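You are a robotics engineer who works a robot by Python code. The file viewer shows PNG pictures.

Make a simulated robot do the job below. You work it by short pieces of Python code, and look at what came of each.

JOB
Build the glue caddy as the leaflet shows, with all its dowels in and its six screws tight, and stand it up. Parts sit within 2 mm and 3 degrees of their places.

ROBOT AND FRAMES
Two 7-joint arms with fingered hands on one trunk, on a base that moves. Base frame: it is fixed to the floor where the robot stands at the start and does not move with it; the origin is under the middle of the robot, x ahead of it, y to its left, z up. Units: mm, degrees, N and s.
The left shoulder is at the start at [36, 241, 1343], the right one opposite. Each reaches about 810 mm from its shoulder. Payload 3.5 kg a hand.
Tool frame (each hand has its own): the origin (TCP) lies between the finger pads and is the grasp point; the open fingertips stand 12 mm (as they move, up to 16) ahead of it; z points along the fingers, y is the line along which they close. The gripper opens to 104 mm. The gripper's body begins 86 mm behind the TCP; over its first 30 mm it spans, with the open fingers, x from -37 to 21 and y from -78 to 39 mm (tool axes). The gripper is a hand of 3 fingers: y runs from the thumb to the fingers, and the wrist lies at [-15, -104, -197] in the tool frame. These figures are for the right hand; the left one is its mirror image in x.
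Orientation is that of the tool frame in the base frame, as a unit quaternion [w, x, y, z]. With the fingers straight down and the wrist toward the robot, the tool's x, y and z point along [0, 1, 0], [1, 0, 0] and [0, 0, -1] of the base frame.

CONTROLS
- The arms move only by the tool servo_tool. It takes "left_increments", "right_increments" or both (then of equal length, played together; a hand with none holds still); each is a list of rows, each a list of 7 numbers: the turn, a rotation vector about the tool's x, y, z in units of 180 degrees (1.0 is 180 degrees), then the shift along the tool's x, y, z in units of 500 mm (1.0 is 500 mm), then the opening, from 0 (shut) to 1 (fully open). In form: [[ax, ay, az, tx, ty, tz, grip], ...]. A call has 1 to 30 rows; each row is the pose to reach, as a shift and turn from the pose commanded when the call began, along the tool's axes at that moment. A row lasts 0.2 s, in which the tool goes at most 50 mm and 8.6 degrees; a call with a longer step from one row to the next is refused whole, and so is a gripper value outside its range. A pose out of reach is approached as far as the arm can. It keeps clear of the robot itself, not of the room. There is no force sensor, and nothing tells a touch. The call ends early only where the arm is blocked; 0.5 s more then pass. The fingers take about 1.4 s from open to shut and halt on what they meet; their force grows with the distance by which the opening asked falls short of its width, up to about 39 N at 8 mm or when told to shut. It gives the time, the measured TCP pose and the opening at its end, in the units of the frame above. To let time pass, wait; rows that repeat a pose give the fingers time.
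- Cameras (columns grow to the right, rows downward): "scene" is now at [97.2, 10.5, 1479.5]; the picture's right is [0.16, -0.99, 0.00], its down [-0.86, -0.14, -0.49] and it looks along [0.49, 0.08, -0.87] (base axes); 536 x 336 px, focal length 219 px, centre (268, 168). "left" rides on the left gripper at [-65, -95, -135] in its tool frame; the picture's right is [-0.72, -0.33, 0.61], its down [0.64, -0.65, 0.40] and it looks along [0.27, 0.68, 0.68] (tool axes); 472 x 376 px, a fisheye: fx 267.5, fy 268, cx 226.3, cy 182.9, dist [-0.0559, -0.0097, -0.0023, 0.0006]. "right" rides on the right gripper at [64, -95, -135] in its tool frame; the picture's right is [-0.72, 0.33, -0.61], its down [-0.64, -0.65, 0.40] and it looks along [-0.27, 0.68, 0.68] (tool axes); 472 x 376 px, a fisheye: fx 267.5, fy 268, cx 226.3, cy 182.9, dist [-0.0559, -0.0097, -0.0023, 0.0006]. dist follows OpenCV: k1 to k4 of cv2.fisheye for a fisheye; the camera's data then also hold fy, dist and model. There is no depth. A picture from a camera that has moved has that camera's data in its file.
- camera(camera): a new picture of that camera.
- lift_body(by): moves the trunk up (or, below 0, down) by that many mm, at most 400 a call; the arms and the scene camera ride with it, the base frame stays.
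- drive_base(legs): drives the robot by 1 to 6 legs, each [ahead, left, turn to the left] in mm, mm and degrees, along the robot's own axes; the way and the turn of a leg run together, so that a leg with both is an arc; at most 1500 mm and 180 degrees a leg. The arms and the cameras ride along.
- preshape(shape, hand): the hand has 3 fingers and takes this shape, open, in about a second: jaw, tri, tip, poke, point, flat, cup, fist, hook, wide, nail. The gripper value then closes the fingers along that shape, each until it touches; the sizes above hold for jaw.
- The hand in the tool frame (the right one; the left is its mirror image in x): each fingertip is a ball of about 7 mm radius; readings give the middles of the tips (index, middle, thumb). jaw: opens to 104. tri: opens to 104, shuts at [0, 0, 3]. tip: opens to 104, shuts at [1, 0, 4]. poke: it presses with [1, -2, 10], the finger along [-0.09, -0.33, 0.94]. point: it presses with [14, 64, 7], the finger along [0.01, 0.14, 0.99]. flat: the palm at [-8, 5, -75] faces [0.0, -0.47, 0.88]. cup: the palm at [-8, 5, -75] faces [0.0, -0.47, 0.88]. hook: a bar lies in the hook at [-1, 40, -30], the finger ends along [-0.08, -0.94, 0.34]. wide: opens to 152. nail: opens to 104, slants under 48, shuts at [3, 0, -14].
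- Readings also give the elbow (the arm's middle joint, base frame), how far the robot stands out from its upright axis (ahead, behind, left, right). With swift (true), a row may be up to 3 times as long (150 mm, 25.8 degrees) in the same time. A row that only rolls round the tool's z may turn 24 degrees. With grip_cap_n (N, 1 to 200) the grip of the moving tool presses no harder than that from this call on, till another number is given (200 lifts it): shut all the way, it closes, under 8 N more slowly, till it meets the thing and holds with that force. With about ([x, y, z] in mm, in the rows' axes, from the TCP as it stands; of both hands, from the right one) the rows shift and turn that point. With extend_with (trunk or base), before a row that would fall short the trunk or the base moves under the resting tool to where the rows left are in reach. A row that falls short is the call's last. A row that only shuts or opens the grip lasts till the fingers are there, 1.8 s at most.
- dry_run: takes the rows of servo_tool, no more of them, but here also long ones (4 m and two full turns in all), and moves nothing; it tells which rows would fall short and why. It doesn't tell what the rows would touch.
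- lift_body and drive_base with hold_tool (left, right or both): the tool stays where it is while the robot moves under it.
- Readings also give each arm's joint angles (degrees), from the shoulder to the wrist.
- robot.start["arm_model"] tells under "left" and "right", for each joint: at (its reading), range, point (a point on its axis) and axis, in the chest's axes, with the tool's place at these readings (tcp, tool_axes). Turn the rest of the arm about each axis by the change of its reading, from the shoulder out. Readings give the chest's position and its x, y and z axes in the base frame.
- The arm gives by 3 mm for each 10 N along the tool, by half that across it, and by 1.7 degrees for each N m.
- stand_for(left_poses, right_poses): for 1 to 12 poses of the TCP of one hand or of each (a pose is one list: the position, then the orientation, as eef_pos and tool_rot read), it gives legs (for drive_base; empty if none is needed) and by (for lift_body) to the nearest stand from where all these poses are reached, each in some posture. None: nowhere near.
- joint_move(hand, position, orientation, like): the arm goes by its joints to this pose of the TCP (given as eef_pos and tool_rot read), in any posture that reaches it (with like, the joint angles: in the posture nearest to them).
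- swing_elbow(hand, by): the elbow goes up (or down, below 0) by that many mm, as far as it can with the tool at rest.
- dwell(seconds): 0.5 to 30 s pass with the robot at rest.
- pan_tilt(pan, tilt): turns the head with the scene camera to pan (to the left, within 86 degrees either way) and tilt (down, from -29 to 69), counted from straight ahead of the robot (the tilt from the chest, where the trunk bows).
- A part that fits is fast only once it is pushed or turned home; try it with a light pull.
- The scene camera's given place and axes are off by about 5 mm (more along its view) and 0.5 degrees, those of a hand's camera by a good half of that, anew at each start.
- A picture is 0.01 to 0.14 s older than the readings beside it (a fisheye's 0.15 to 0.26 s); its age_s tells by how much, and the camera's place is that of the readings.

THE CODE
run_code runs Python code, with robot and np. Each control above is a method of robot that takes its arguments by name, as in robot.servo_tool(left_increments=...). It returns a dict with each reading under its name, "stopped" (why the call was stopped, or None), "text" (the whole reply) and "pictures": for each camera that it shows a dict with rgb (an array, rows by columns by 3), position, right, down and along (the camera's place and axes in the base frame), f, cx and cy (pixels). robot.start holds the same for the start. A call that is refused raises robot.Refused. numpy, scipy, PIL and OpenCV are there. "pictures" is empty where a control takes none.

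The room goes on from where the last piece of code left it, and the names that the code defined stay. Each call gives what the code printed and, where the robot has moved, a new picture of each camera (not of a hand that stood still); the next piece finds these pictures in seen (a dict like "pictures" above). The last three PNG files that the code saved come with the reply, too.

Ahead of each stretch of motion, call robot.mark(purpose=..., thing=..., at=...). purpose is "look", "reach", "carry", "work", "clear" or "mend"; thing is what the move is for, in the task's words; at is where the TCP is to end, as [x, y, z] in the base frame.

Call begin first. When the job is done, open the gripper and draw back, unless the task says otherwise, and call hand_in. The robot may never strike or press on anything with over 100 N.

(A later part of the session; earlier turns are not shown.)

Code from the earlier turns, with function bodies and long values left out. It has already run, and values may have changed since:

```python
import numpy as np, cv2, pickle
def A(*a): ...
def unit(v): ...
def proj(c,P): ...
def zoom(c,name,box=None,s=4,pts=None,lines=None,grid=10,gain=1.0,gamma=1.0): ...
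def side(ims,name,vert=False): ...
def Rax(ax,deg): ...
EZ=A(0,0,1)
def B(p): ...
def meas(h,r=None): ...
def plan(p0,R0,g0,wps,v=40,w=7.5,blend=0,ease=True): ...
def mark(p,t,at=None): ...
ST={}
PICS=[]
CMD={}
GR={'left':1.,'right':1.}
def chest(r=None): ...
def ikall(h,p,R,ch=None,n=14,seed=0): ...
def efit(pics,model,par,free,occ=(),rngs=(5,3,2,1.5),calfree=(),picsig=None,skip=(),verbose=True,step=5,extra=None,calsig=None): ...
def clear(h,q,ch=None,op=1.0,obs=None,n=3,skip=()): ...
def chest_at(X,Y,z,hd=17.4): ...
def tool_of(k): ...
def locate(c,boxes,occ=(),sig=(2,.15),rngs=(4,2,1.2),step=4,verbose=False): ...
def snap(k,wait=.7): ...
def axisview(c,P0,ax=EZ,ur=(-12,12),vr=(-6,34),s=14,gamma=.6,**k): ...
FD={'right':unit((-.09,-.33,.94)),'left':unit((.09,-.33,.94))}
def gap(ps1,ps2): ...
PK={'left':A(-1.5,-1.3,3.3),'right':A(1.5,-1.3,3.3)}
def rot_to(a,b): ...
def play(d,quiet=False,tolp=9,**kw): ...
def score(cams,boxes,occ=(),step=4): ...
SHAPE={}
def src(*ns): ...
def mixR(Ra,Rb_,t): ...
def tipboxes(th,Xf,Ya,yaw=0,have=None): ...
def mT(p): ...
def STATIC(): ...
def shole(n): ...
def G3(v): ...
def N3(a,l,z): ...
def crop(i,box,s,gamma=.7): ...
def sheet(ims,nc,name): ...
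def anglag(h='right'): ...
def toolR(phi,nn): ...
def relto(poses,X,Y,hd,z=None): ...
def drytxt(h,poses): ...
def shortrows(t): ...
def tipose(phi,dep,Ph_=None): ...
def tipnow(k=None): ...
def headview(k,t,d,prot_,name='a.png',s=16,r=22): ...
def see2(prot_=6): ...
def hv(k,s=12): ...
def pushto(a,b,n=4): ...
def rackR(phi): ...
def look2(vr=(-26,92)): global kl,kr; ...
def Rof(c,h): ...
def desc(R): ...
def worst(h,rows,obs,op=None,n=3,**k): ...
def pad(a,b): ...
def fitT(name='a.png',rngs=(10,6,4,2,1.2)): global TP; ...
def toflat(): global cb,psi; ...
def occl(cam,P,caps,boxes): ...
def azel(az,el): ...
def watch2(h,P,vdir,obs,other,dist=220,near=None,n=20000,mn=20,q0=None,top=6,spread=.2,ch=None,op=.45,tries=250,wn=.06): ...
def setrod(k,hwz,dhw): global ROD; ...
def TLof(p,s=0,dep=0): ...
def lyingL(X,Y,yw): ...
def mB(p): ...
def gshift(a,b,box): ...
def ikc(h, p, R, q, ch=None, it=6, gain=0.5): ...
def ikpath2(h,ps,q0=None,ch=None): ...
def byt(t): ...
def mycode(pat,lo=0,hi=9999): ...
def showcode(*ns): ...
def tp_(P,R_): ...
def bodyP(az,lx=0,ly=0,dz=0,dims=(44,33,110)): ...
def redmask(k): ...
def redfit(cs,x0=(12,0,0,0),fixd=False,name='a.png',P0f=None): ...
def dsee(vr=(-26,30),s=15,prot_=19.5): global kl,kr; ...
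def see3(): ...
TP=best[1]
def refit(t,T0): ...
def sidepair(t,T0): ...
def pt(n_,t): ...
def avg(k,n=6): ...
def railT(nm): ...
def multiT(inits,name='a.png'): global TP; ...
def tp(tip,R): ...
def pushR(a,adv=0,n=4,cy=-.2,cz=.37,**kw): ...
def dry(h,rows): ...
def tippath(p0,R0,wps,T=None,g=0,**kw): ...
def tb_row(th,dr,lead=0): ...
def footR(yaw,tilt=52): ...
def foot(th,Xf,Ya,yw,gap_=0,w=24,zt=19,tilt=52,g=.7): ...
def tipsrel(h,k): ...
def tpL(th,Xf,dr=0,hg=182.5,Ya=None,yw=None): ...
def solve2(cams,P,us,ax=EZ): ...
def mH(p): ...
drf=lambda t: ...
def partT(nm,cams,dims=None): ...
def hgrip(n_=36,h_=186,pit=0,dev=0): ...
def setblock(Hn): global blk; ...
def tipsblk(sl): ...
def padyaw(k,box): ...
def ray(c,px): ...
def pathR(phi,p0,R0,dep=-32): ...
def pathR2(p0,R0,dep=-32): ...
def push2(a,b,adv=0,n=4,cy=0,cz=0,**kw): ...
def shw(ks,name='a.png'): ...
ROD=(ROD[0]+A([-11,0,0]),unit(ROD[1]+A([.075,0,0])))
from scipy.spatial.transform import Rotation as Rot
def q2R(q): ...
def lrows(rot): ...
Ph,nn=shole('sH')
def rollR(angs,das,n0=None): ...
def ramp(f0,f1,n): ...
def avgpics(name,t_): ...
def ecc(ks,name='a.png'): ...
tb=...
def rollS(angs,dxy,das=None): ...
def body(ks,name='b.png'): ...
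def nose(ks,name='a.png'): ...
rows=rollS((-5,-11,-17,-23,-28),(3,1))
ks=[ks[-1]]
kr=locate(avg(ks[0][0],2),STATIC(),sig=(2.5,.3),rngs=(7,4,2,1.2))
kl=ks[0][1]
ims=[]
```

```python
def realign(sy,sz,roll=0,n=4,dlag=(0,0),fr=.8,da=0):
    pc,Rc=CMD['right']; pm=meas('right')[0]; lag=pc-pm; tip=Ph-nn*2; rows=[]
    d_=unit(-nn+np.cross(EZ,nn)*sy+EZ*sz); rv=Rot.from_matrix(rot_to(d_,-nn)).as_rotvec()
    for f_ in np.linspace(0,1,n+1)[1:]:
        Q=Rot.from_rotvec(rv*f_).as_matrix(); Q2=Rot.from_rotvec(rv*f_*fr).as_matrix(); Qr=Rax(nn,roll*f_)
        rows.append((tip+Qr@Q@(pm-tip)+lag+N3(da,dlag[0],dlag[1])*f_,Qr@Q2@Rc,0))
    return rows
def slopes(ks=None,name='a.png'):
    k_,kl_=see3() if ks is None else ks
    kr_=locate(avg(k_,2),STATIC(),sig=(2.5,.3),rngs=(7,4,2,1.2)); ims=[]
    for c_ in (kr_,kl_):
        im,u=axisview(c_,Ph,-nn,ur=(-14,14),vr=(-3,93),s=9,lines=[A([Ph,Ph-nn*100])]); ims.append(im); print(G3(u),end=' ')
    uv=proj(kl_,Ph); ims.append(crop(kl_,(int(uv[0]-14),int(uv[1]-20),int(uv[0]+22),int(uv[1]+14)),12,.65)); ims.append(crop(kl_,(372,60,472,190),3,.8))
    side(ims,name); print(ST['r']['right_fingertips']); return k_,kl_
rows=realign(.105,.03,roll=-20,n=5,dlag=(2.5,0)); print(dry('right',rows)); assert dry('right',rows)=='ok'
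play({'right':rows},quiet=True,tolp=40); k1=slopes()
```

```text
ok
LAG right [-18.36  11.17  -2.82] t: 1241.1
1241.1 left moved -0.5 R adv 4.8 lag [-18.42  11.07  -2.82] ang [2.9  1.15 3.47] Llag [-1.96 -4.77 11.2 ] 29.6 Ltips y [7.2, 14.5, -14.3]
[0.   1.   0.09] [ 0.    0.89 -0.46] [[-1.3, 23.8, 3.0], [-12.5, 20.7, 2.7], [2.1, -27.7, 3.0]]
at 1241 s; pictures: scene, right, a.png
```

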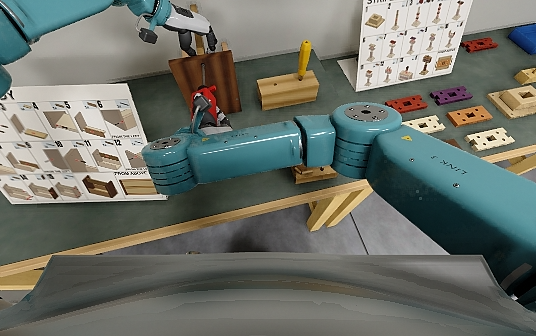

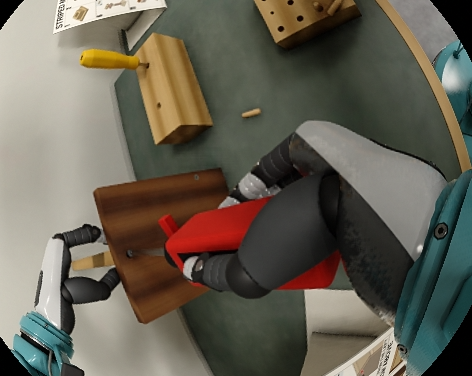

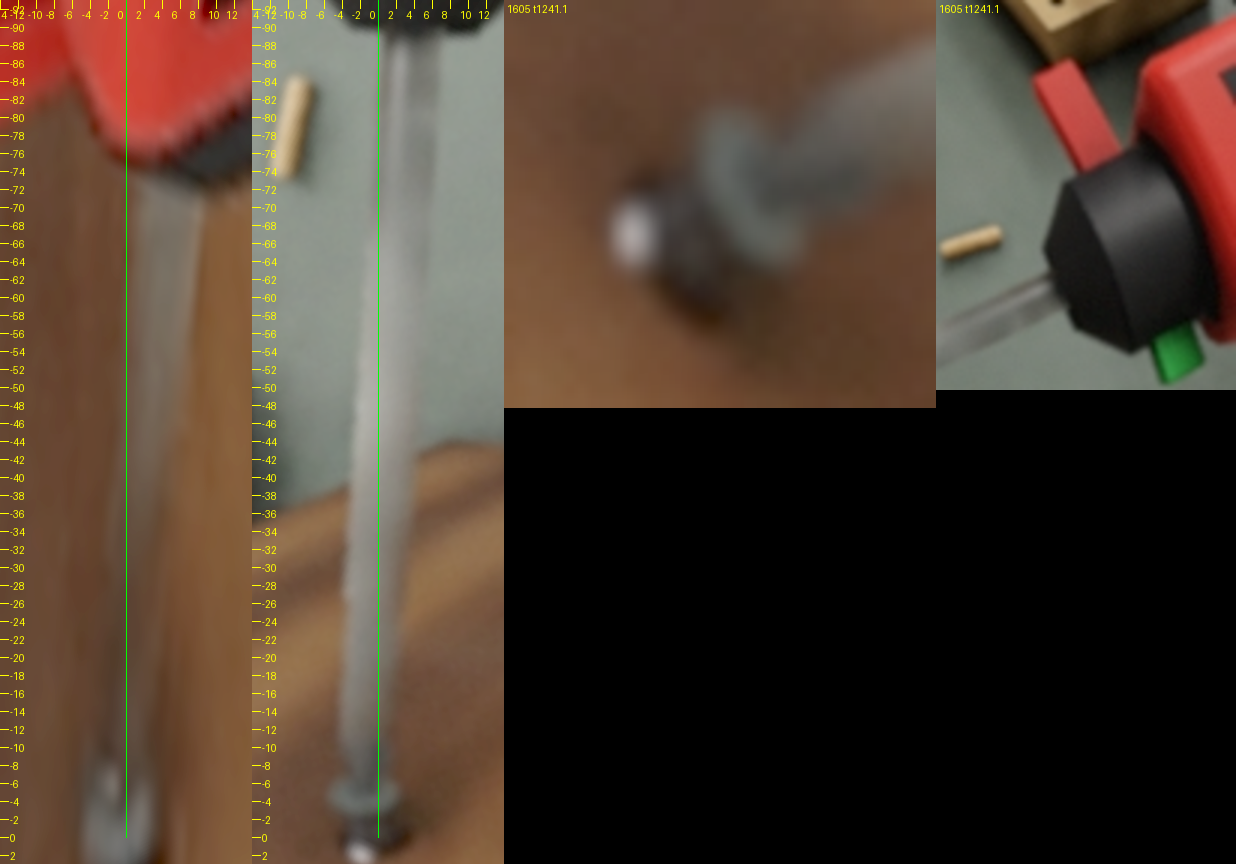

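```python
print(ST['r']['stopped'],ST['r']['text'][:600]); print(ST['r']['right_joint angles'])
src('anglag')
def hg2(n_,h_,pit,dev=0,yaw=0):
    p_,R_=hgrip(n_=n_,h_=h_,pit=pit,dev=dev); return p_,Rax(EZ,yaw)@R_
pl,Rl=CMD['left']; print(B(Rl[:,2])-B(0*Rl[:,2]),G3(Rl[:,2]),G3(Rl[:,1]),[G3(hg2(150,190,pt)[1][:,2]).round(2) for pt in (-30,30)])
for st in [(-11,-405,3.4,1229),(10,-400,-15,1229),(30,-390,-25,1229),(40,-400,-15,1229)]:
    out=[]
    for n_ in (120,150,180,210,240):
        for pt in (-35,35):
            p_,R_=hg2(n_,190,pt)
            if R_[:,2]@nn>0:
                s_=ikall('left',p_,R_,chest_at(st[0],st[1],st[3],st[2]),n=5); out.append((n_,round(s_[0][0]) if s_ else None))
    Re=toolR(35,nn); s_=ikall('right',Ph-nn*10-Re@ROD[0],Re,chest_at(st[0],st[1],st[3],st[2]),n=5)
    print(st,out,'R',[(round(m),q.round().tolist()) for m,q in s_[:1]])
```

```text
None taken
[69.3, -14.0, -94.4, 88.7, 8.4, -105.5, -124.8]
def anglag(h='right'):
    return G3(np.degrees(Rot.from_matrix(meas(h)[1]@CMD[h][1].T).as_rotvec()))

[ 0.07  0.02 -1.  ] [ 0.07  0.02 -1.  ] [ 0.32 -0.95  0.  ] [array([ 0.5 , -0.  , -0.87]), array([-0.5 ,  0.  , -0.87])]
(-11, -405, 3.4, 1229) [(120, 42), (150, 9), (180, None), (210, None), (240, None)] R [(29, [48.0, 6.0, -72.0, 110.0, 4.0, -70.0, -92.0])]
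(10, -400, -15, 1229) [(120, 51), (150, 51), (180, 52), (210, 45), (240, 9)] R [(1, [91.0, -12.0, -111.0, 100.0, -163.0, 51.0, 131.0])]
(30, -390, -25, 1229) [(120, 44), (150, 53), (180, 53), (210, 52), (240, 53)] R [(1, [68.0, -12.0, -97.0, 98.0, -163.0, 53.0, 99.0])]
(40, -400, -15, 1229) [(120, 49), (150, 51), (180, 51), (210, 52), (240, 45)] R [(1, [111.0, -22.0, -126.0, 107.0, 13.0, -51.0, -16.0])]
at 1241 s; pictures: none, as the robot has not moved
```

```python
rows=realign(0.0001,0,roll=34,n=6); print(dry('right',rows)); assert dry('right',rows)=='ok'
mark('work','screw',rows[-1][0])
play({'right':rows},quiet=True,tolp=40); k1=slopes()
```

```text
ok
1242.6 left moved -0.2 R adv 9.2 lag [-14.09   2.61  -4.13] ang [-2.    1.35  2.  ] Llag [-1.66 -5.49 11.5 ] 26.1 Ltips y [7.2, 14.5, -14.3]
[-0.    0.83  0.56] [ 0.    0.89 -0.46] [[9.6, 13.6, 1.7], [-7.5, 25.3, 3.2], [-25.0, -25.4, -1.5]]
at 1243 s; pictures: scene, right, a.png
```

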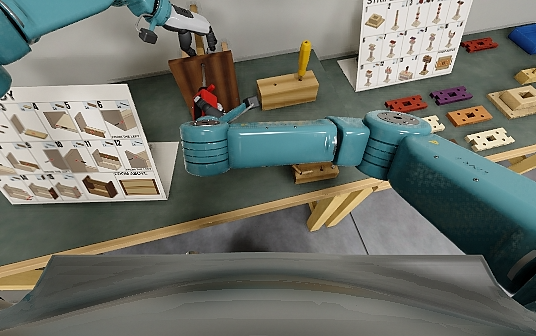

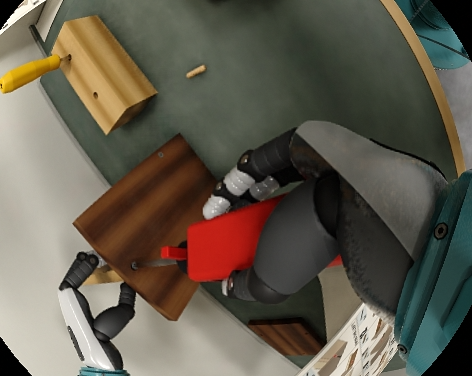

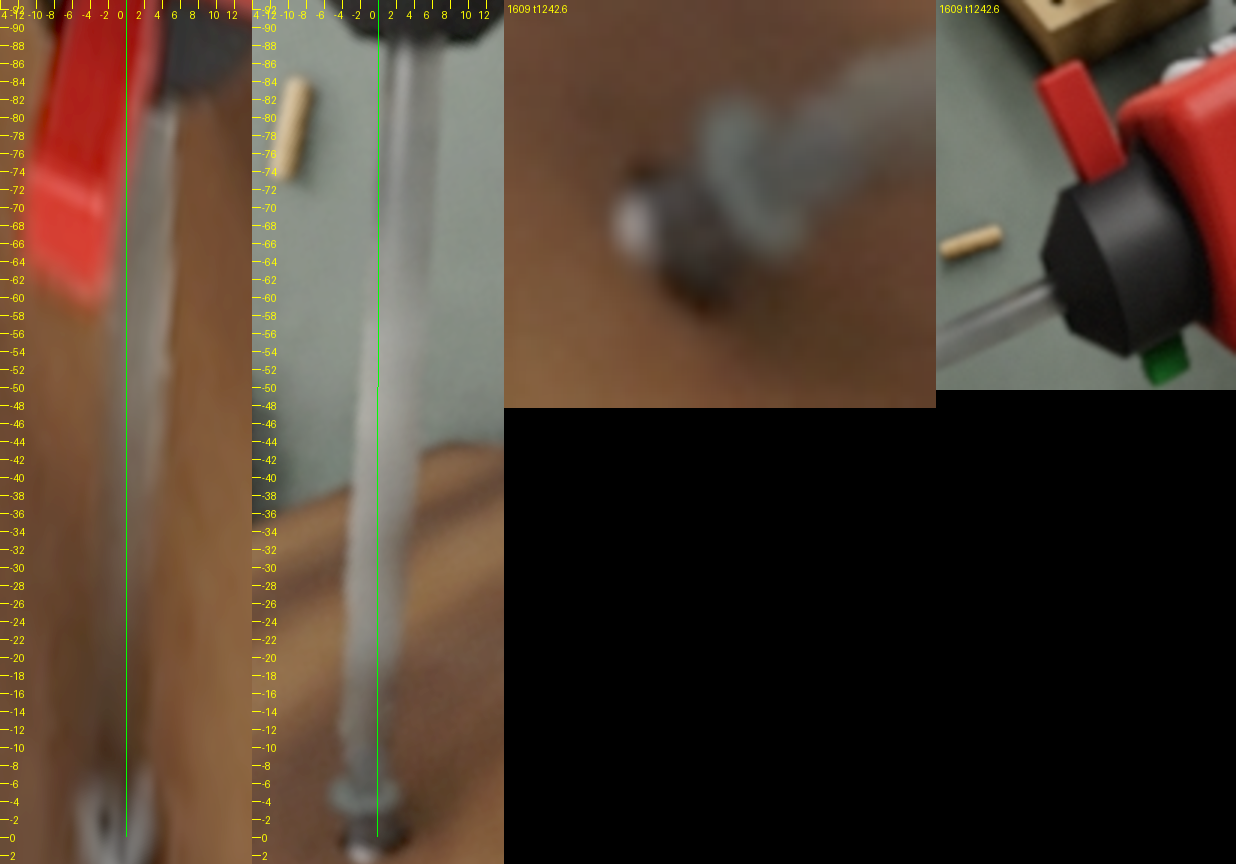

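```python
pc,Rc=CMD['right']; pm,Rm=meas('right'); lg=G3(pm-pc)
rows=realign(.06,-.015,roll=-10,n=5,dlag=(lg[1]*.7,lg[2]*.7),fr=1,da=lg[0]+4.5)
pl,Rl=CMD['left']; pml=meas('left')[0]
rowsL=[(pl+(pml-pl)*f_,Rl,0) for f_ in (.25,.5,.75,.95,.95)]
mark('mend','screw',rows[-1][0])
assert dry('right',rows)=='ok'
play({'right':rows,'left':rowsL},quiet=True,tolp=40); k1=slopes()
kl=k1[1]
def campix(h,p_,R_,P):
    c=dict(kl if h=='left' else kr); p0,R0=tool_of(c); Q=R_@R0.T
    for k_ in ('right','down','along'): c[k_]=Q@A(c[k_])
    c['position']=p_+Q@(A(c['position'])-p0); return proj(c,P),c['position']
ch=chest()
for n_ in (110,125,140,155):
    for h_ in (162,):
        for pt in (-30,-40,-50):
            p_,R_=hg2(n_,h_,pt); s_=ikall('left',p_,R_,ch,n=5); uv,cp=campix('left',p_,R_,Ph-nn*5)
            print(n_,pt,round(R_[:,2]@nn,2),round(s_[0][0]) if s_ else None,uv.round(),G3(cp-Ph).round(),clear('left',s_[0][1],None,.1,[b_ for b_ in tb if b_.name!='handle'],n=2) if s_ else '')
```

```text
1244.0 left moved -0.9 R adv 10.7 lag [-3.88  2.77 -1.51] ang [-0.56  1.08  1.42] Llag [-0.81 -0.26  2.08] 26.0 Ltips y [7.2, 14.5, -14.3]
[0.   0.86 0.51] [-0.    0.89 -0.45] [[10.3, 13.6, 2.1], [-8.6, 24.3, 3.3], [-22.3, -26.3, -0.1]]
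110 -30 0.5 40 [258.  49.] [-15.  94.  52.] [(19, 'palm', 'side'), (21, 'cam', 'side')]
110 -40 0.64 45 [206.  54.] [-28.  94.  28.] [(2, 'palm', 'side'), (8, 'cam', 'side')]
110 -50 0.77 52 [152.  73.] [-37.  94.   3.] [(-15, 'palm', 'side'), (0, 'cam', 'side')]
125 -30 0.5 26 [271.  16.] [-0. 94. 52.] [(19, 'cam', 'side'), (31, 'palm', 'side')]
125 -40 0.64 43 [212.  17.] [-13.  94.  28.] [(1, 'cam', 'side'), (14, 'palm', 'side')]
125 -50 0.77 49 [147.  35.] [-22.  94.   3.] [(-11, 'cam', 'side'), (-5, 'palm', 'side')]
140 -30 0.5 None [283. -14.] [15. 94. 52.] 
140 -40 0.64 38 [218. -19.] [ 2. 94. 28.] [(-1, 'cam', 'side'), (26, 'palm', 'side')]
140 -50 0.77 46 [144.  -3.] [-7. 94.  3.] [(-17, 'cam', 'side'), (6, 'palm', 'side')]
155 -30 0.5 None [295. -41.] [30. 94. 52.] 
155 -40 0.64 21 [225. -53.] [17. 94. 28.] [(-1, 'cam', 'side'), (39, 'palm', 'side')]
155 -50 0.77 43 [142. -39.] [ 8. 94.  3.] [(-17, 'cam', 'side'), (17, 'palm', 'side')]
at 1244 s; pictures: scene, right, a.png
```

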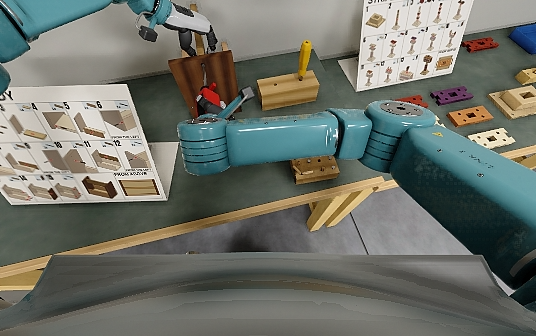

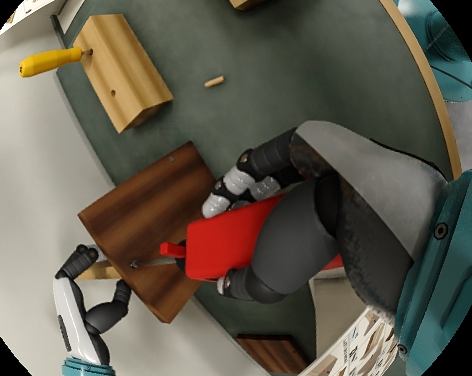

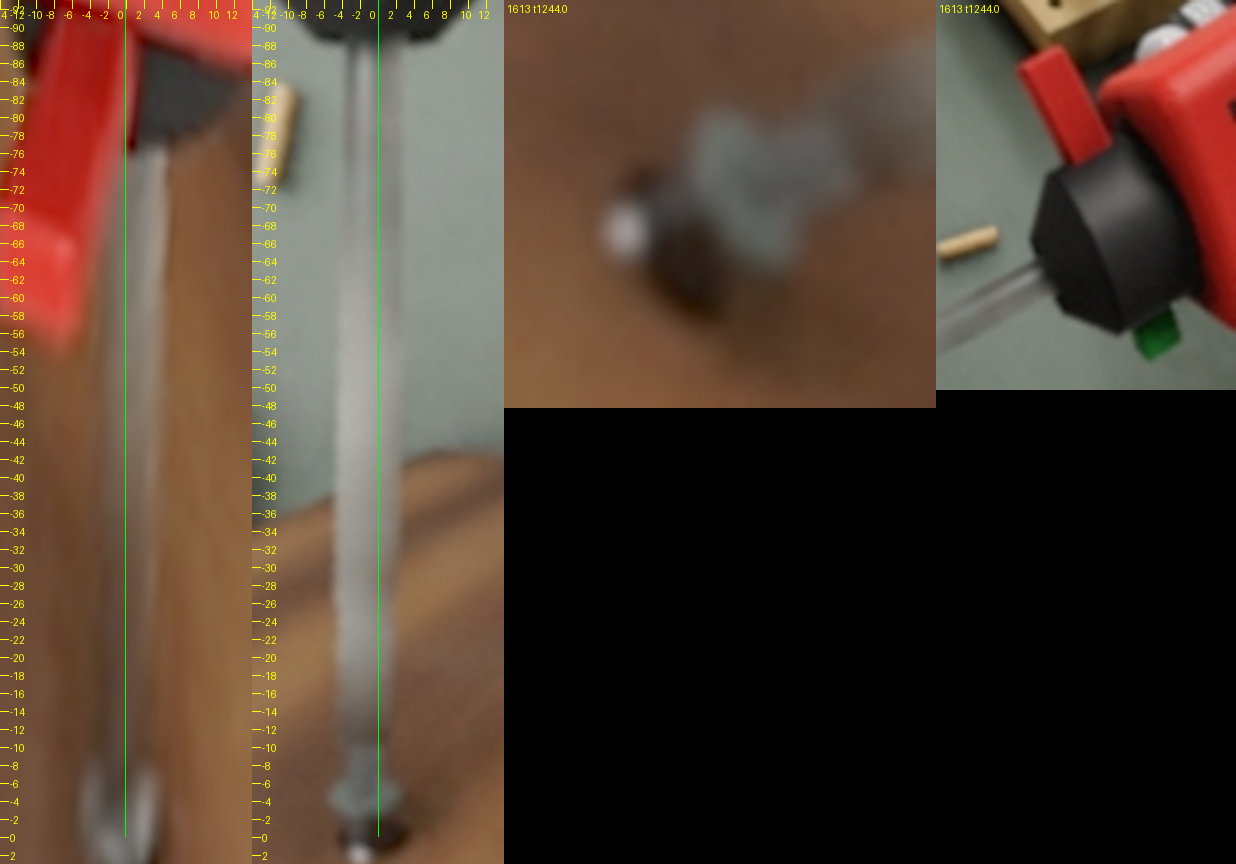

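```python
cams=fitT(name=None,rngs=(4,2,1.2)); kr,kl,ks_=cams; Ph,nn=shole('sH'); tb=tipboxes(90,TP['Xf'],TP['Ya'],TP['yw'])
VOL=tool_of(kl)[0]-meas('left')[0]
pl,Rl=CMD['left']; p_,R_=hg2(124,168,-30); p_=p_-VOL+np.cross(EZ,nn)*0
rows=[(pl,Rl,.25),(pl+nn*4,Rl,.42)]+plan(pl+nn*4,Rl,.42,[(pl+nn*40+np.cross(EZ,nn)*5,mixR(Rl,R_,.6),.42),(p_,R_,.42)],v=18,w=6,blend=10)
rr=ikpath2('left',rows); w_={}
for r_ in rr[2:]:
    for d_,a_,b_ in clear('left',r_[0],None,.42,tb,n=6): w_[(a_,b_)]=min(d_,w_.get((a_,b_),999))
print(sorted((v,k_) for k_,v in w_.items())[:6],dry('left',rows+[(p_-EZ*12-np.cross(EZ,nn)*10,R_,0)]),gap(rows,[CMD['right']+(0,)]*len(rows)))
```

```text
0.65 {'th': 90.1, 'Xf': 630.1, 'Ya': -388.9, 'yw': -0.4}
TCP h,w,n [188.44  -5.57  31.  ] tips [[184.4, -14.4, 27.2], [186.1, -15.8, 46.4], [188.0, 11.4, 36.9]] y axis [ 0.   -0.95  0.31]
[(-6, ('thumb', 'handle')), (-4, ('thumb', 'side')), (0, ('fing', 'handle')), (5, ('palm', 'handle')), (14, ('fing', 'side')), (25, ('cam', 'side'))] ok (116, 10, 'upper', 'wrist')
at 1244 s; pictures: scene
```

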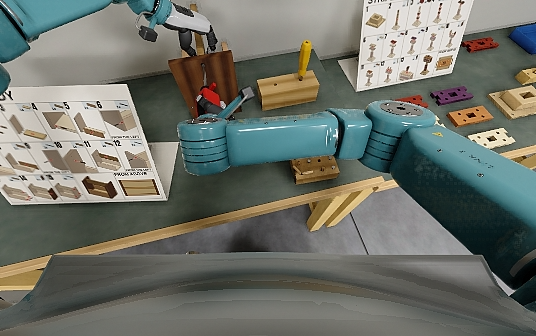

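```python
rows=[(p__,R__,min(g__+.04,.46) if g__>.3 else g__) for p__,R__,g__ in rows]
mark('mend','handle',p_)
play({'left':rows+[(p_,R_,.2),(p_,R_,0),(p_,R_,0)]},grip_cap_n=200)
cams=fitT(name='b.png',rngs=(4,2,1.2)); kr,kl,ks_=cams; Ph,nn=shole('sH'); print(ST['r']['left_fingertips'],ST['r']['right_fingertips'])
cams=[avg(c_,3) for c_ in cams]; _=partT('handle',cams); kl=cams[1]
uv=proj(kl,Ph); print(uv); crop(kl,(int(uv[0]-24),max(0,int(uv[1]-24)),int(uv[0]+24),int(uv[1]+24)),14,.65).save('a.png')
```

```text
left bench [ 753.25 -388.64  973.2 ] off [0.99 0.64 1.27] ang [ 0.    0.24 -0.03] open 13.5 q [87.5, 17.6, -84.9, 28.5, 115.4, -47.1, -89.7] elbow [ 408. -193. 1186.]
t 1249.2 robot bench [ -11.12 -405.01] head 3.4 chest z 1228.4 stopped None
0.6 {'th': 90.2, 'Xf': 629.5, 'Ya': -388.8, 'yw': -0.4}
TCP h,w,n [173.06   0.46 121.38] tips [[167.4, -13.1, 119.1], [175.4, -14.6, 132.8], [171.1, 13.0, 122.0]] y axis [-0. -1. -0.]
[[-4.8, 13.6, 3.8], [11.1, 15.0, 3.7], [-0.4, -12.5, 2.0]] [[10.4, 14.3, 2.2], [-8.4, 24.9, 2.6], [-22.3, -26.3, -0.1]]
score [  0.64 953.  ]
handle shift h,w,n [-0.09 -1.07  0.07] turn [ 0.14 -0.18  1.42]
[281.79  36.13]
at 1249 s; pictures: scene, left, b.png, a.png
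```

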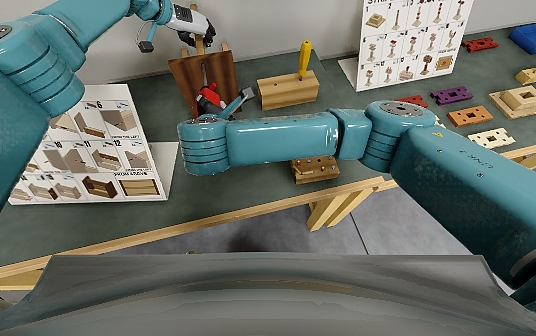

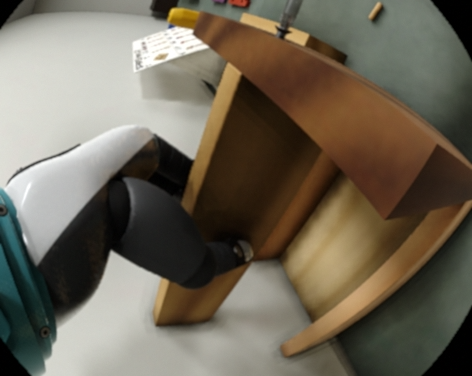

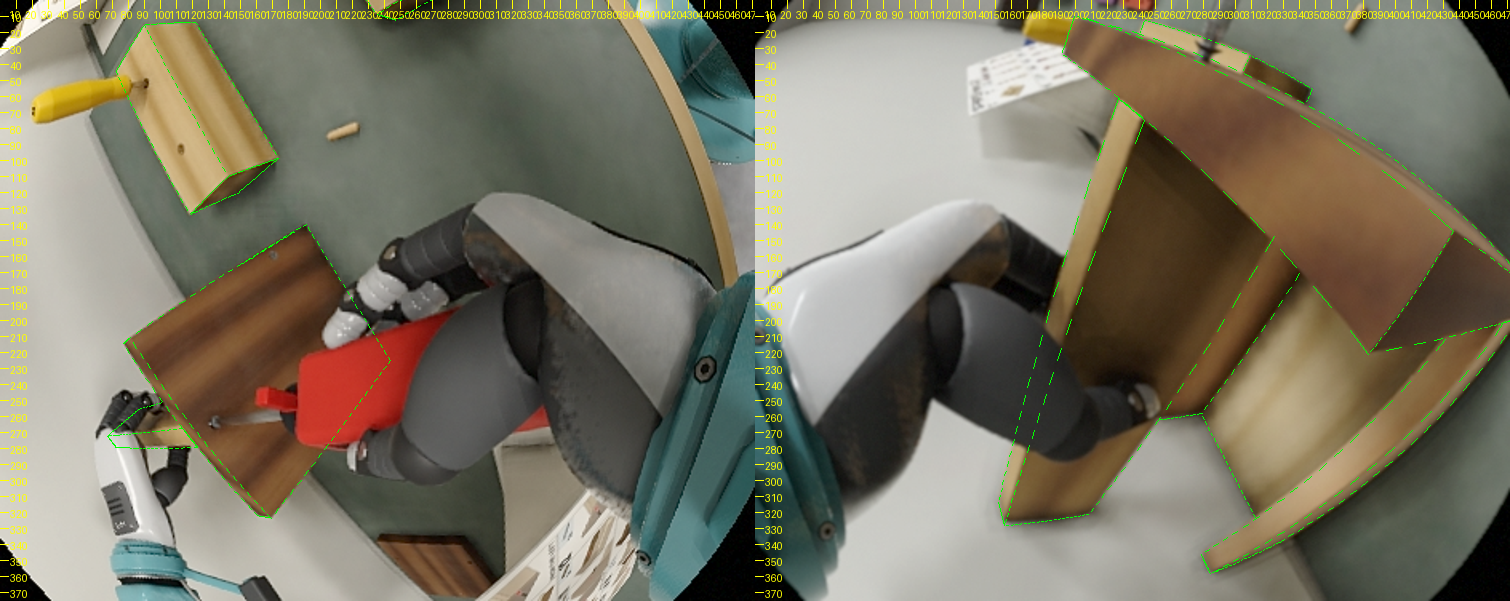

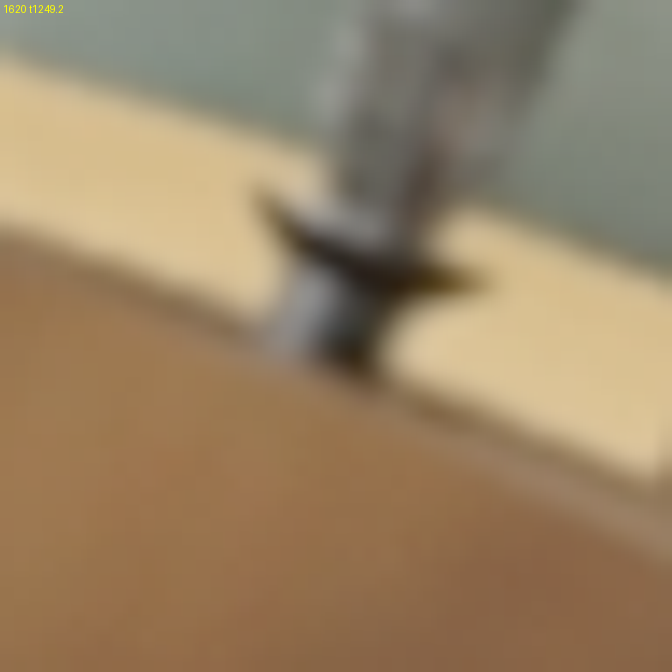

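```python
def prof(cs,name='a.png'):
    ims=[]
    for c_ in cs:
        ims.append(axisview(c_,Ph,-nn,ur=(-8,8),vr=(-3,14),s=26)[0])
    side(ims,name)
def lk(n=3,fit=True):
    global kr,kl,ks_,TP
    k_,kl_=see3(); kl_=avg(kl_,n)
    if fit:
        pics=[k_,kl_,snap('scene')]; T1,_,cams=efit(pics,mT,TP,dict(th=6,Xf=12,Ya=8,yw=5),rngs=(4,2,1.2),picsig=(1.5,.2),step=4,verbose=False)
        print(round(score(cams,mT(T1))[0],2),{k:round(float(T1[k]),1) for k in ['th','Xf','Ya','yw']}); TP=T1; partT('handle',cams); kl_=cams[1]
    return kl_
PLs=CMD['left']; ML0=meas('left')[0]; c0=kl
pc,Rc=CMD['right']; pl,Rl=CMD['left']
rowsL=[(pl+N3(0,y,z),Rl,0) for y,z in ((0,-3),(-.5,-6.5),(-2,-9),(-4,-10),(-6,-10),(-6,-10))]
rowsR=[(pc+N3(-3,1.,-.5)*f_,Rc,0) for f_ in (.5,1,1,1,1,1)]
play({'left':rowsL,'right':rowsR},quiet=True,tolp=40); c1=lk(); print(G3(meas('left')[0]-ML0),ST['r']['left_fingertips'])
prof([c0,c1])
```

```text
1250.6 left moved -0.1 R adv 8.7 lag [-2.89  2.38 -1.61] ang [-0.47  0.88  0.85] Llag [ 0.92  4.05 10.37] 25.7 Ltips y [11.8, 12.8, -14.0]
0.61 {'th': 90.2, 'Xf': 629.5, 'Ya': -389.2, 'yw': -0.3}
score [  0.64 943.  ]
handle shift h,w,n [-0.12 -1.12  0.15] turn [ 0.16 -0.22  1.41]
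[-0.06 -2.6  -0.9 ] [[-5.0, 11.8, 2.8], [11.5, 12.8, 2.9], [-0.7, -14.0, 2.0]]
at 1251 s; pictures: scene, a.png
```

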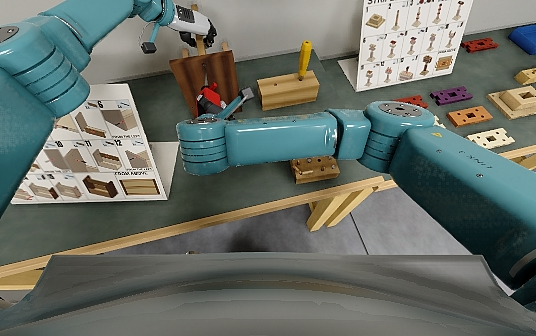

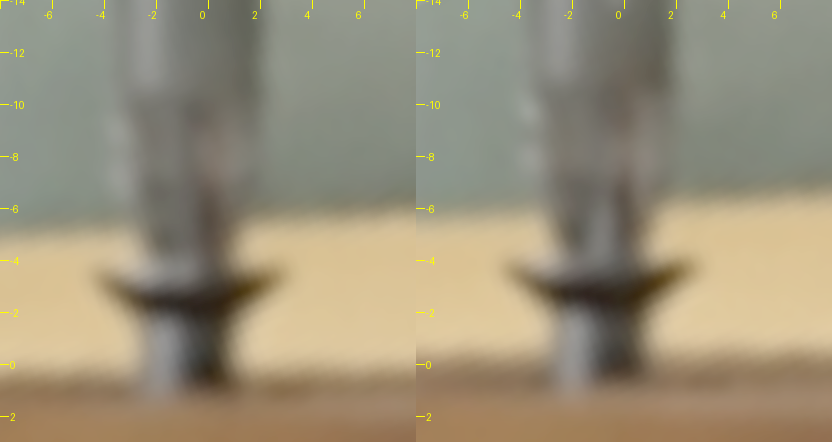

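```python
pl,Rl=CMD['left']
rowsL=[(pl+N3(0,y,z),Rl,0) for y,z in ((-1.5,-2.5),(-3.5,-4),(-5.5,-4.5),(-7,-4.5),(-7,-4.5))]
play({'left':rowsL},quiet=True,tolp=40); c2=lk(); print(G3(meas('left')[0]-ML0),ST['r']['left_fingertips'],anglag('left'))
prof([c0,c1,c2])
```

```text
1251.8 left moved -0.7 R adv 7.3 lag [-4.28  1.97 -0.31] ang [-0.64  0.87  0.2 ] Llag [ 0.24  5.41 13.77] 25.7 Ltips y [9.2, 10.4, -17.0]
0.62 {'th': 90.2, 'Xf': 628.9, 'Ya': -392.3, 'yw': 0.5}
score [  0.65 946.  ]
handle shift h,w,n [-0.24 -1.61  0.14] turn [-0.04 -0.14  1.48]
[-0.74 -8.24 -2.  ] [[-4.9, 9.2, 2.4], [11.1, 10.4, 1.1], [0.8, -17.0, 1.5]] [ 0.1  -0.17  0.74]
at 1252 s; pictures: scene, left, a.png
```

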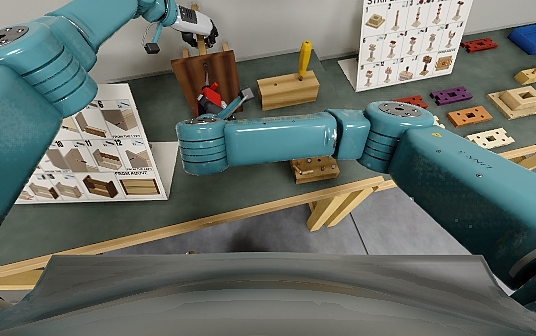

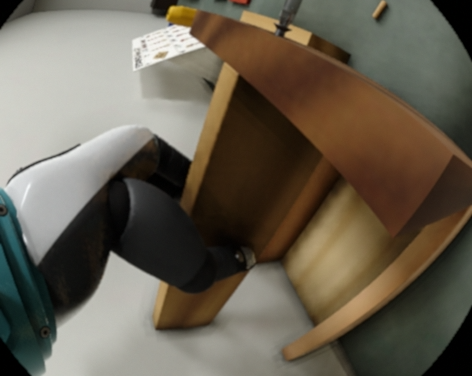

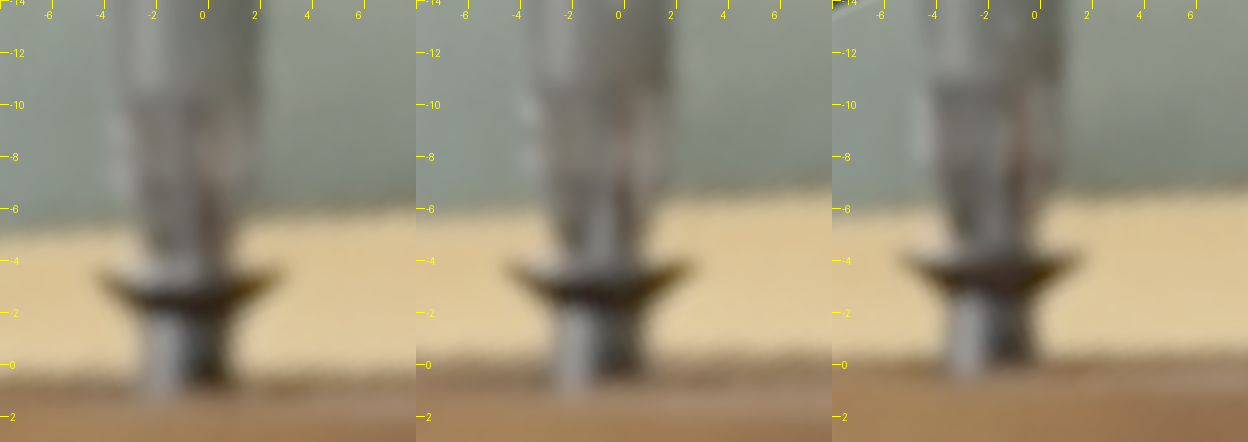

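```python
Ph,nn=shole('sH'); pc,Rc=CMD['right']; PR0=(pc+N3(0,-2.5,0),Rc); MR0=meas('right')[0]
mark('work','screw',pc+nn*5)
pushR(17,1,2,cy=-.25,cz=.25); c3=lk(fit=False); print(ST['r']['right_fingertips'])
c4=lk(fit=False)
prof([c2,c3,c4])
```

```text
1252.5 left moved -0.7 R adv 3.7 lag [-17.57   4.93  -3.81] ang [-1.14  1.54  1.33] Llag [ 0.5   6.61 12.17] 26.1 Ltips y [8.4, 10.4, -17.0]
[[9.8, 14.0, 2.3], [-8.4, 24.9, 2.6], [-23.6, -24.5, -0.9]]
1252.5 left moved -0.7 R adv 3.7 lag [-17.57   4.93  -3.81] ang [-1.14  1.54  1.33] Llag [ 0.5   6.61 12.17] 26.1 Ltips y [8.4, 10.4, -17.0]
at 1253 s; pictures: scene, a.png
```

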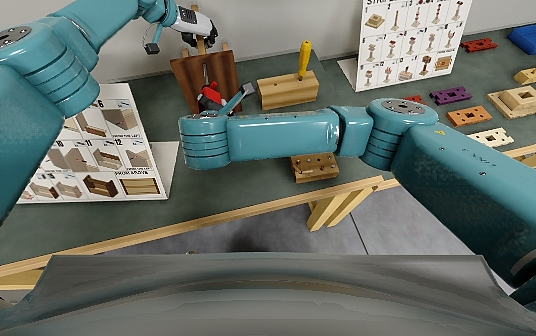

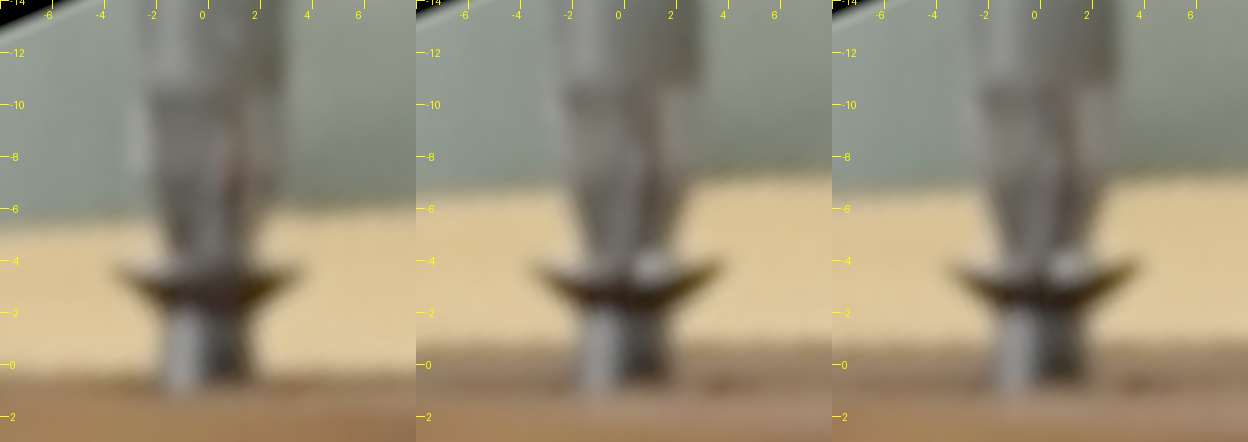

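```python
pl,Rl=CMD['left']; pml=meas('left')[0]; pc,Rc=CMD['right']
rowsL=[(pl+(pml+N3(0,3,0)-pl)*f_,Rl,0) for f_ in (.3,.6,.85,1)]
rowsR=[(pc+(PR0[0]+nn*1+N3(0,1,0)-pc)*f_,Rc,0) for f_ in (.3,.6,.85,1)]
mark('mend','screw',rowsR[-1][0])
play({'left':rowsL,'right':rowsR},quiet=True,tolp=40); c5=lk()
it=list(PICS.items() if isinstance(PICS,dict) else enumerate(PICS))
TPsave=dict(TP)
def oldfit(t_,init):
    global TP
    pics=[avgpics(nm,t_) for nm in ('right','left','scene') if any(c_['name']==nm and abs(c_['t']-t_)<.05 for i,c_ in it)]
    T0=dict(TPsave); T0.update(init)
    TP,_,cams=efit(pics,mT,T0,dict(th=6,Xf=12,Ya=8,yw=5),rngs=(7,4,2,1.2),picsig=(1.5,.2),step=4,verbose=False)
    print(t_,len(pics),round(score(cams,mT(TP))[0],2),{k:round(float(TP[k]),1) for k in ['th','Xf','Ya','yw']}); partT('handle',cams); return cams
try:
    for t_ in (1137.9,1162.0,1167.3,1192.4): cs_=oldfit(t_,dict(Xf=458 if t_<1190 else 462,Ya=-421,yw=4,th=90))
finally: TP=TPsave
print(sorted(set(round(c_['t'],1) for i,c_ in it if 1040<c_['t']<1162)))
```

```text
1253.8 left moved -0.2 R adv 1.5 lag [-3.7   3.77 -1.81] ang [-1.    0.67  0.96] Llag [ 0.46 -1.57  2.5 ] 26.0 Ltips y [10.2, 10.3, -16.0]
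0.61 {'th': 90.2, 'Xf': 629.7, 'Ya': -389.1, 'yw': -0.2}
score [  0.66 945.  ]
handle shift h,w,n [-0.84 -0.48  0.61] turn [ 0.15 -0.28  1.59]
1137.9 3 0.66 {'th': 89.9, 'Xf': 457.1, 'Ya': -420.0, 'yw': 3.8}
score [   0.68 1159.  ]
handle shift h,w,n [-0.1   0.32 -1.56] turn [0.13 0.1  0.  ]
1162.0 3 0.65 {'th': 90.1, 'Xf': 458.3, 'Ya': -421.3, 'yw': 4.2}
score [   0.66 1225.  ]
handle shift h,w,n [-0.41 -0.09 -0.56] turn [ 0.15  0.22 -0.32]
1167.3 3 0.67 {'th': 90.1, 'Xf': 457.8, 'Ya': -421.4, 'yw': 4.3}
score [   0.69 1001.  ]
handle shift h,w,n [-1.48 -0.72  0.72] turn [ 0.01  0.23 -0.11]
1192.4 3 0.61 {'th': 90.0, 'Xf': 462.2, 'Ya': -419.8, 'yw': 3.4}
score [   0.65 1029.  ]
handle shift h,w,n [-0.33 -0.71 -0.86] turn [-0.02  0.08  1.85]
[1041.2, 1043.6, 1045.6, 1047.6, 1052.9, 1054.5, 1055.7, 1057.0, 1058.9, 1060.2, 1061.1, 1062.2, 1064.0, 1070.5, 1072.0, 1077.0, 1079.8, 1080.7, 1085.2, 1087.6, 1090.3, 1091.6, 1093.5, 1095.0, 1097.3, 1098.9, 1100.6, 1102.6, 1103.9, 1104.8, 1110.5, 1112.2, 1113.8, 1114.6, 1116.1, 1117.3, 1120.3, 1121.3, 1125.9, 1127.4, 1128.9, 1130.2, 1133.1, 1137.0, 1137.9, 1147.2, 1151.1, 1157.5]
at 1254 s; pictures: scene, right
```

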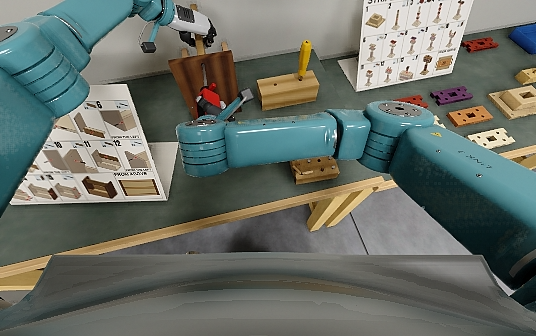

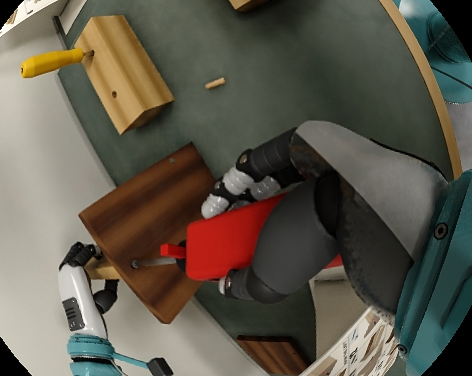

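```python
cl=locate(avgpics('left',1244.0),STATIC(),sig=(2.5,.3),rngs=(4,2,1.2)); cr=locate(avgpics('right',1244.0),STATIC(),sig=(2.5,.3),rngs=(4,2,1.2))
cl2=locate(avgpics('left',1236.5),STATIC(),sig=(2.5,.3),rngs=(4,2,1.2))
side([zoom(cl,None,(385,60,472,200),6,gamma=.8,grid=10),zoom(cr,None,(150,230,210,290),12,gamma=.8,grid=10),zoom(cl2,None,(385,60,472,200),6,gamma=.8,grid=10)],'a.png')
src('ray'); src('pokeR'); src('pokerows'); print(PK)
```

```text
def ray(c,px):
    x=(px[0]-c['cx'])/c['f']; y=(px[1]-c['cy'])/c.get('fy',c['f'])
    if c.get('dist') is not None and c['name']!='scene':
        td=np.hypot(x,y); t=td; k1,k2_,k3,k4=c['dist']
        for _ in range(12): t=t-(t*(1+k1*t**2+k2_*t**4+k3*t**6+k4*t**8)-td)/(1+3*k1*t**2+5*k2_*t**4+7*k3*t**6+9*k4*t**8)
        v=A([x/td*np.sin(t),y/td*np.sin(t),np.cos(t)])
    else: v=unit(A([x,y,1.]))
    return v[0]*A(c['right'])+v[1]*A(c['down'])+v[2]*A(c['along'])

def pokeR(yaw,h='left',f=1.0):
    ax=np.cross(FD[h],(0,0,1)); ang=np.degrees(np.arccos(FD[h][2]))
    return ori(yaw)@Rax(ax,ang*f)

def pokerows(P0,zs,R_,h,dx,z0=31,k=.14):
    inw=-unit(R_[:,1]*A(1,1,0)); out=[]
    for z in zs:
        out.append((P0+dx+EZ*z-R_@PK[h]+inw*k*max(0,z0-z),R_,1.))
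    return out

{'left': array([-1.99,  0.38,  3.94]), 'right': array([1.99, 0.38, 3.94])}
at 1254 s; pictures: a.png
```

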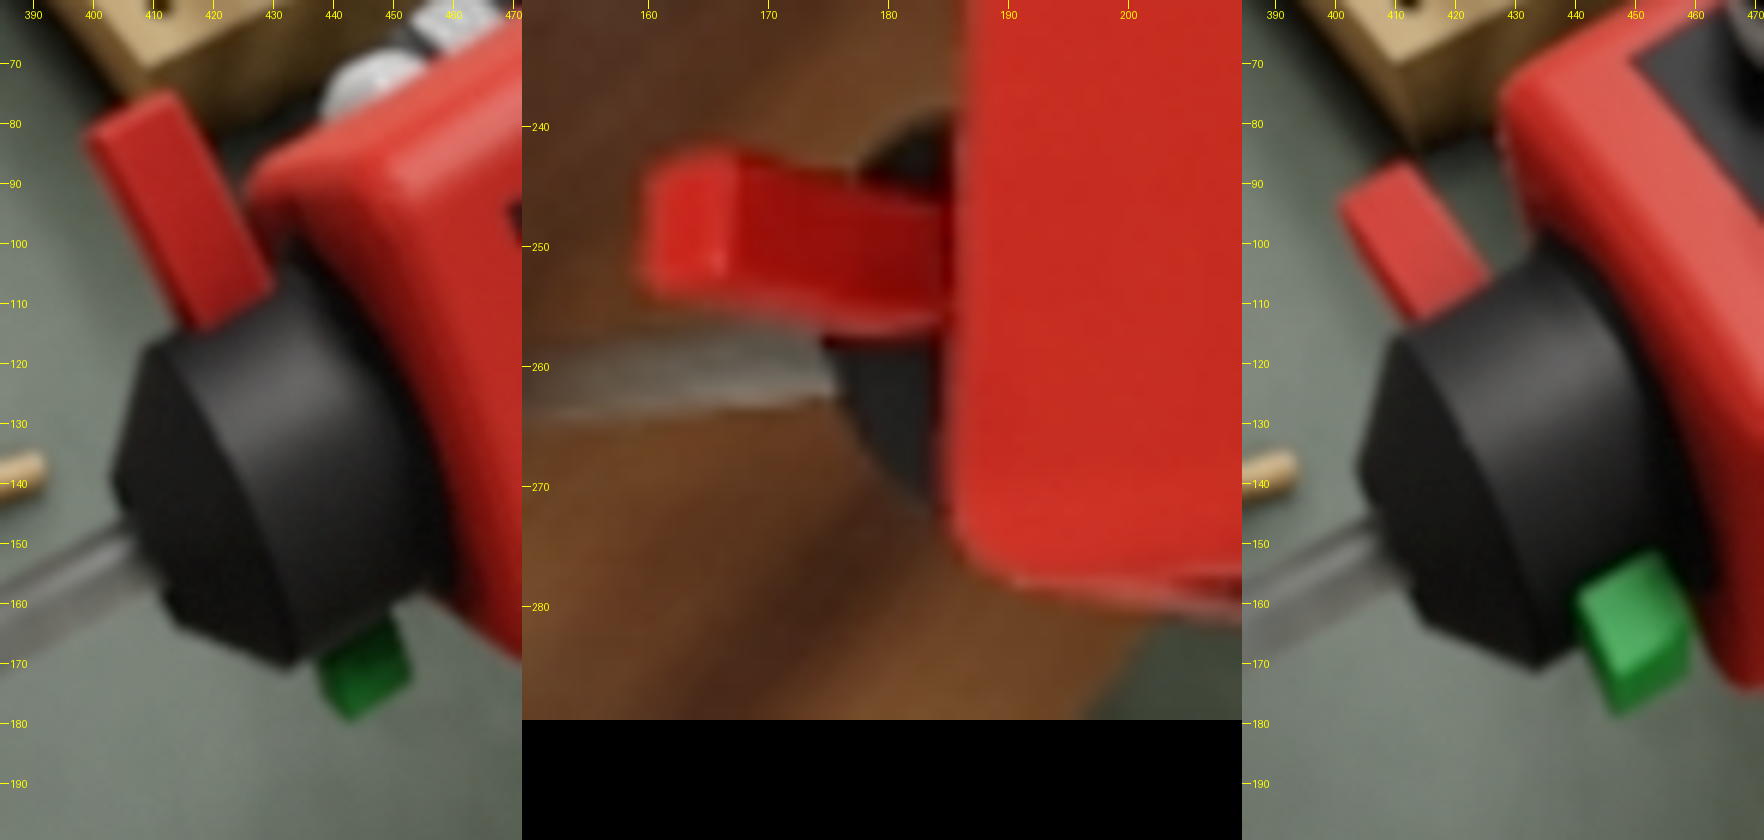

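```python
def tri(cs,pxs):
    M=np.zeros((3,3)); b=np.zeros(3)
    for c_,px in zip(cs,pxs):
        r=ray(c_,px); P=np.eye(3)-np.outer(r,r); M+=P; b+=P@A(c_['position'])
    x=np.linalg.solve(M,b); return x,[round(float(np.linalg.norm(np.cross(ray(c_,px),x-A(c_['position'])))),2) for c_,px in zip(cs,pxs)]
red,e=tri([cl,cr],[(406.5,79),(163.3,248.5)]); print(G3(red-Ph),e)
# shaft axis at that time: slopes ~ (0.02,0)
ax0=Ph+N3(0,-1,0); s_=-(red-Ph)@nn; C=ax0-nn*s_+N3(0,.02*s_,0); u=unit(red-C); print('r',np.linalg.norm(red-C),G3(u))
for r_ in (-15,-20,-24,-28,0,15): print(r_,proj(cl,C+u*r_))
print(FD, SHAPE, GR); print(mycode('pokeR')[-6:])
kr=snap('right'); zoom(kr,'a.png',(150,230,210,290),12,gamma=.8,grid=10)
```

```text
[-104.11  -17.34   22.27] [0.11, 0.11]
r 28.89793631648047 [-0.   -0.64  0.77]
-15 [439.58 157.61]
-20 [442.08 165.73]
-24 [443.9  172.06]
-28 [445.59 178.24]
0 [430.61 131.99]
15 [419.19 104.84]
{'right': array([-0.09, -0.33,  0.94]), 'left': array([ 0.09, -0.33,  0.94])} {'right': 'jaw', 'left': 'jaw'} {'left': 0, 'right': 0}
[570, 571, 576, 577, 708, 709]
at 1254 s; pictures: a.png
```

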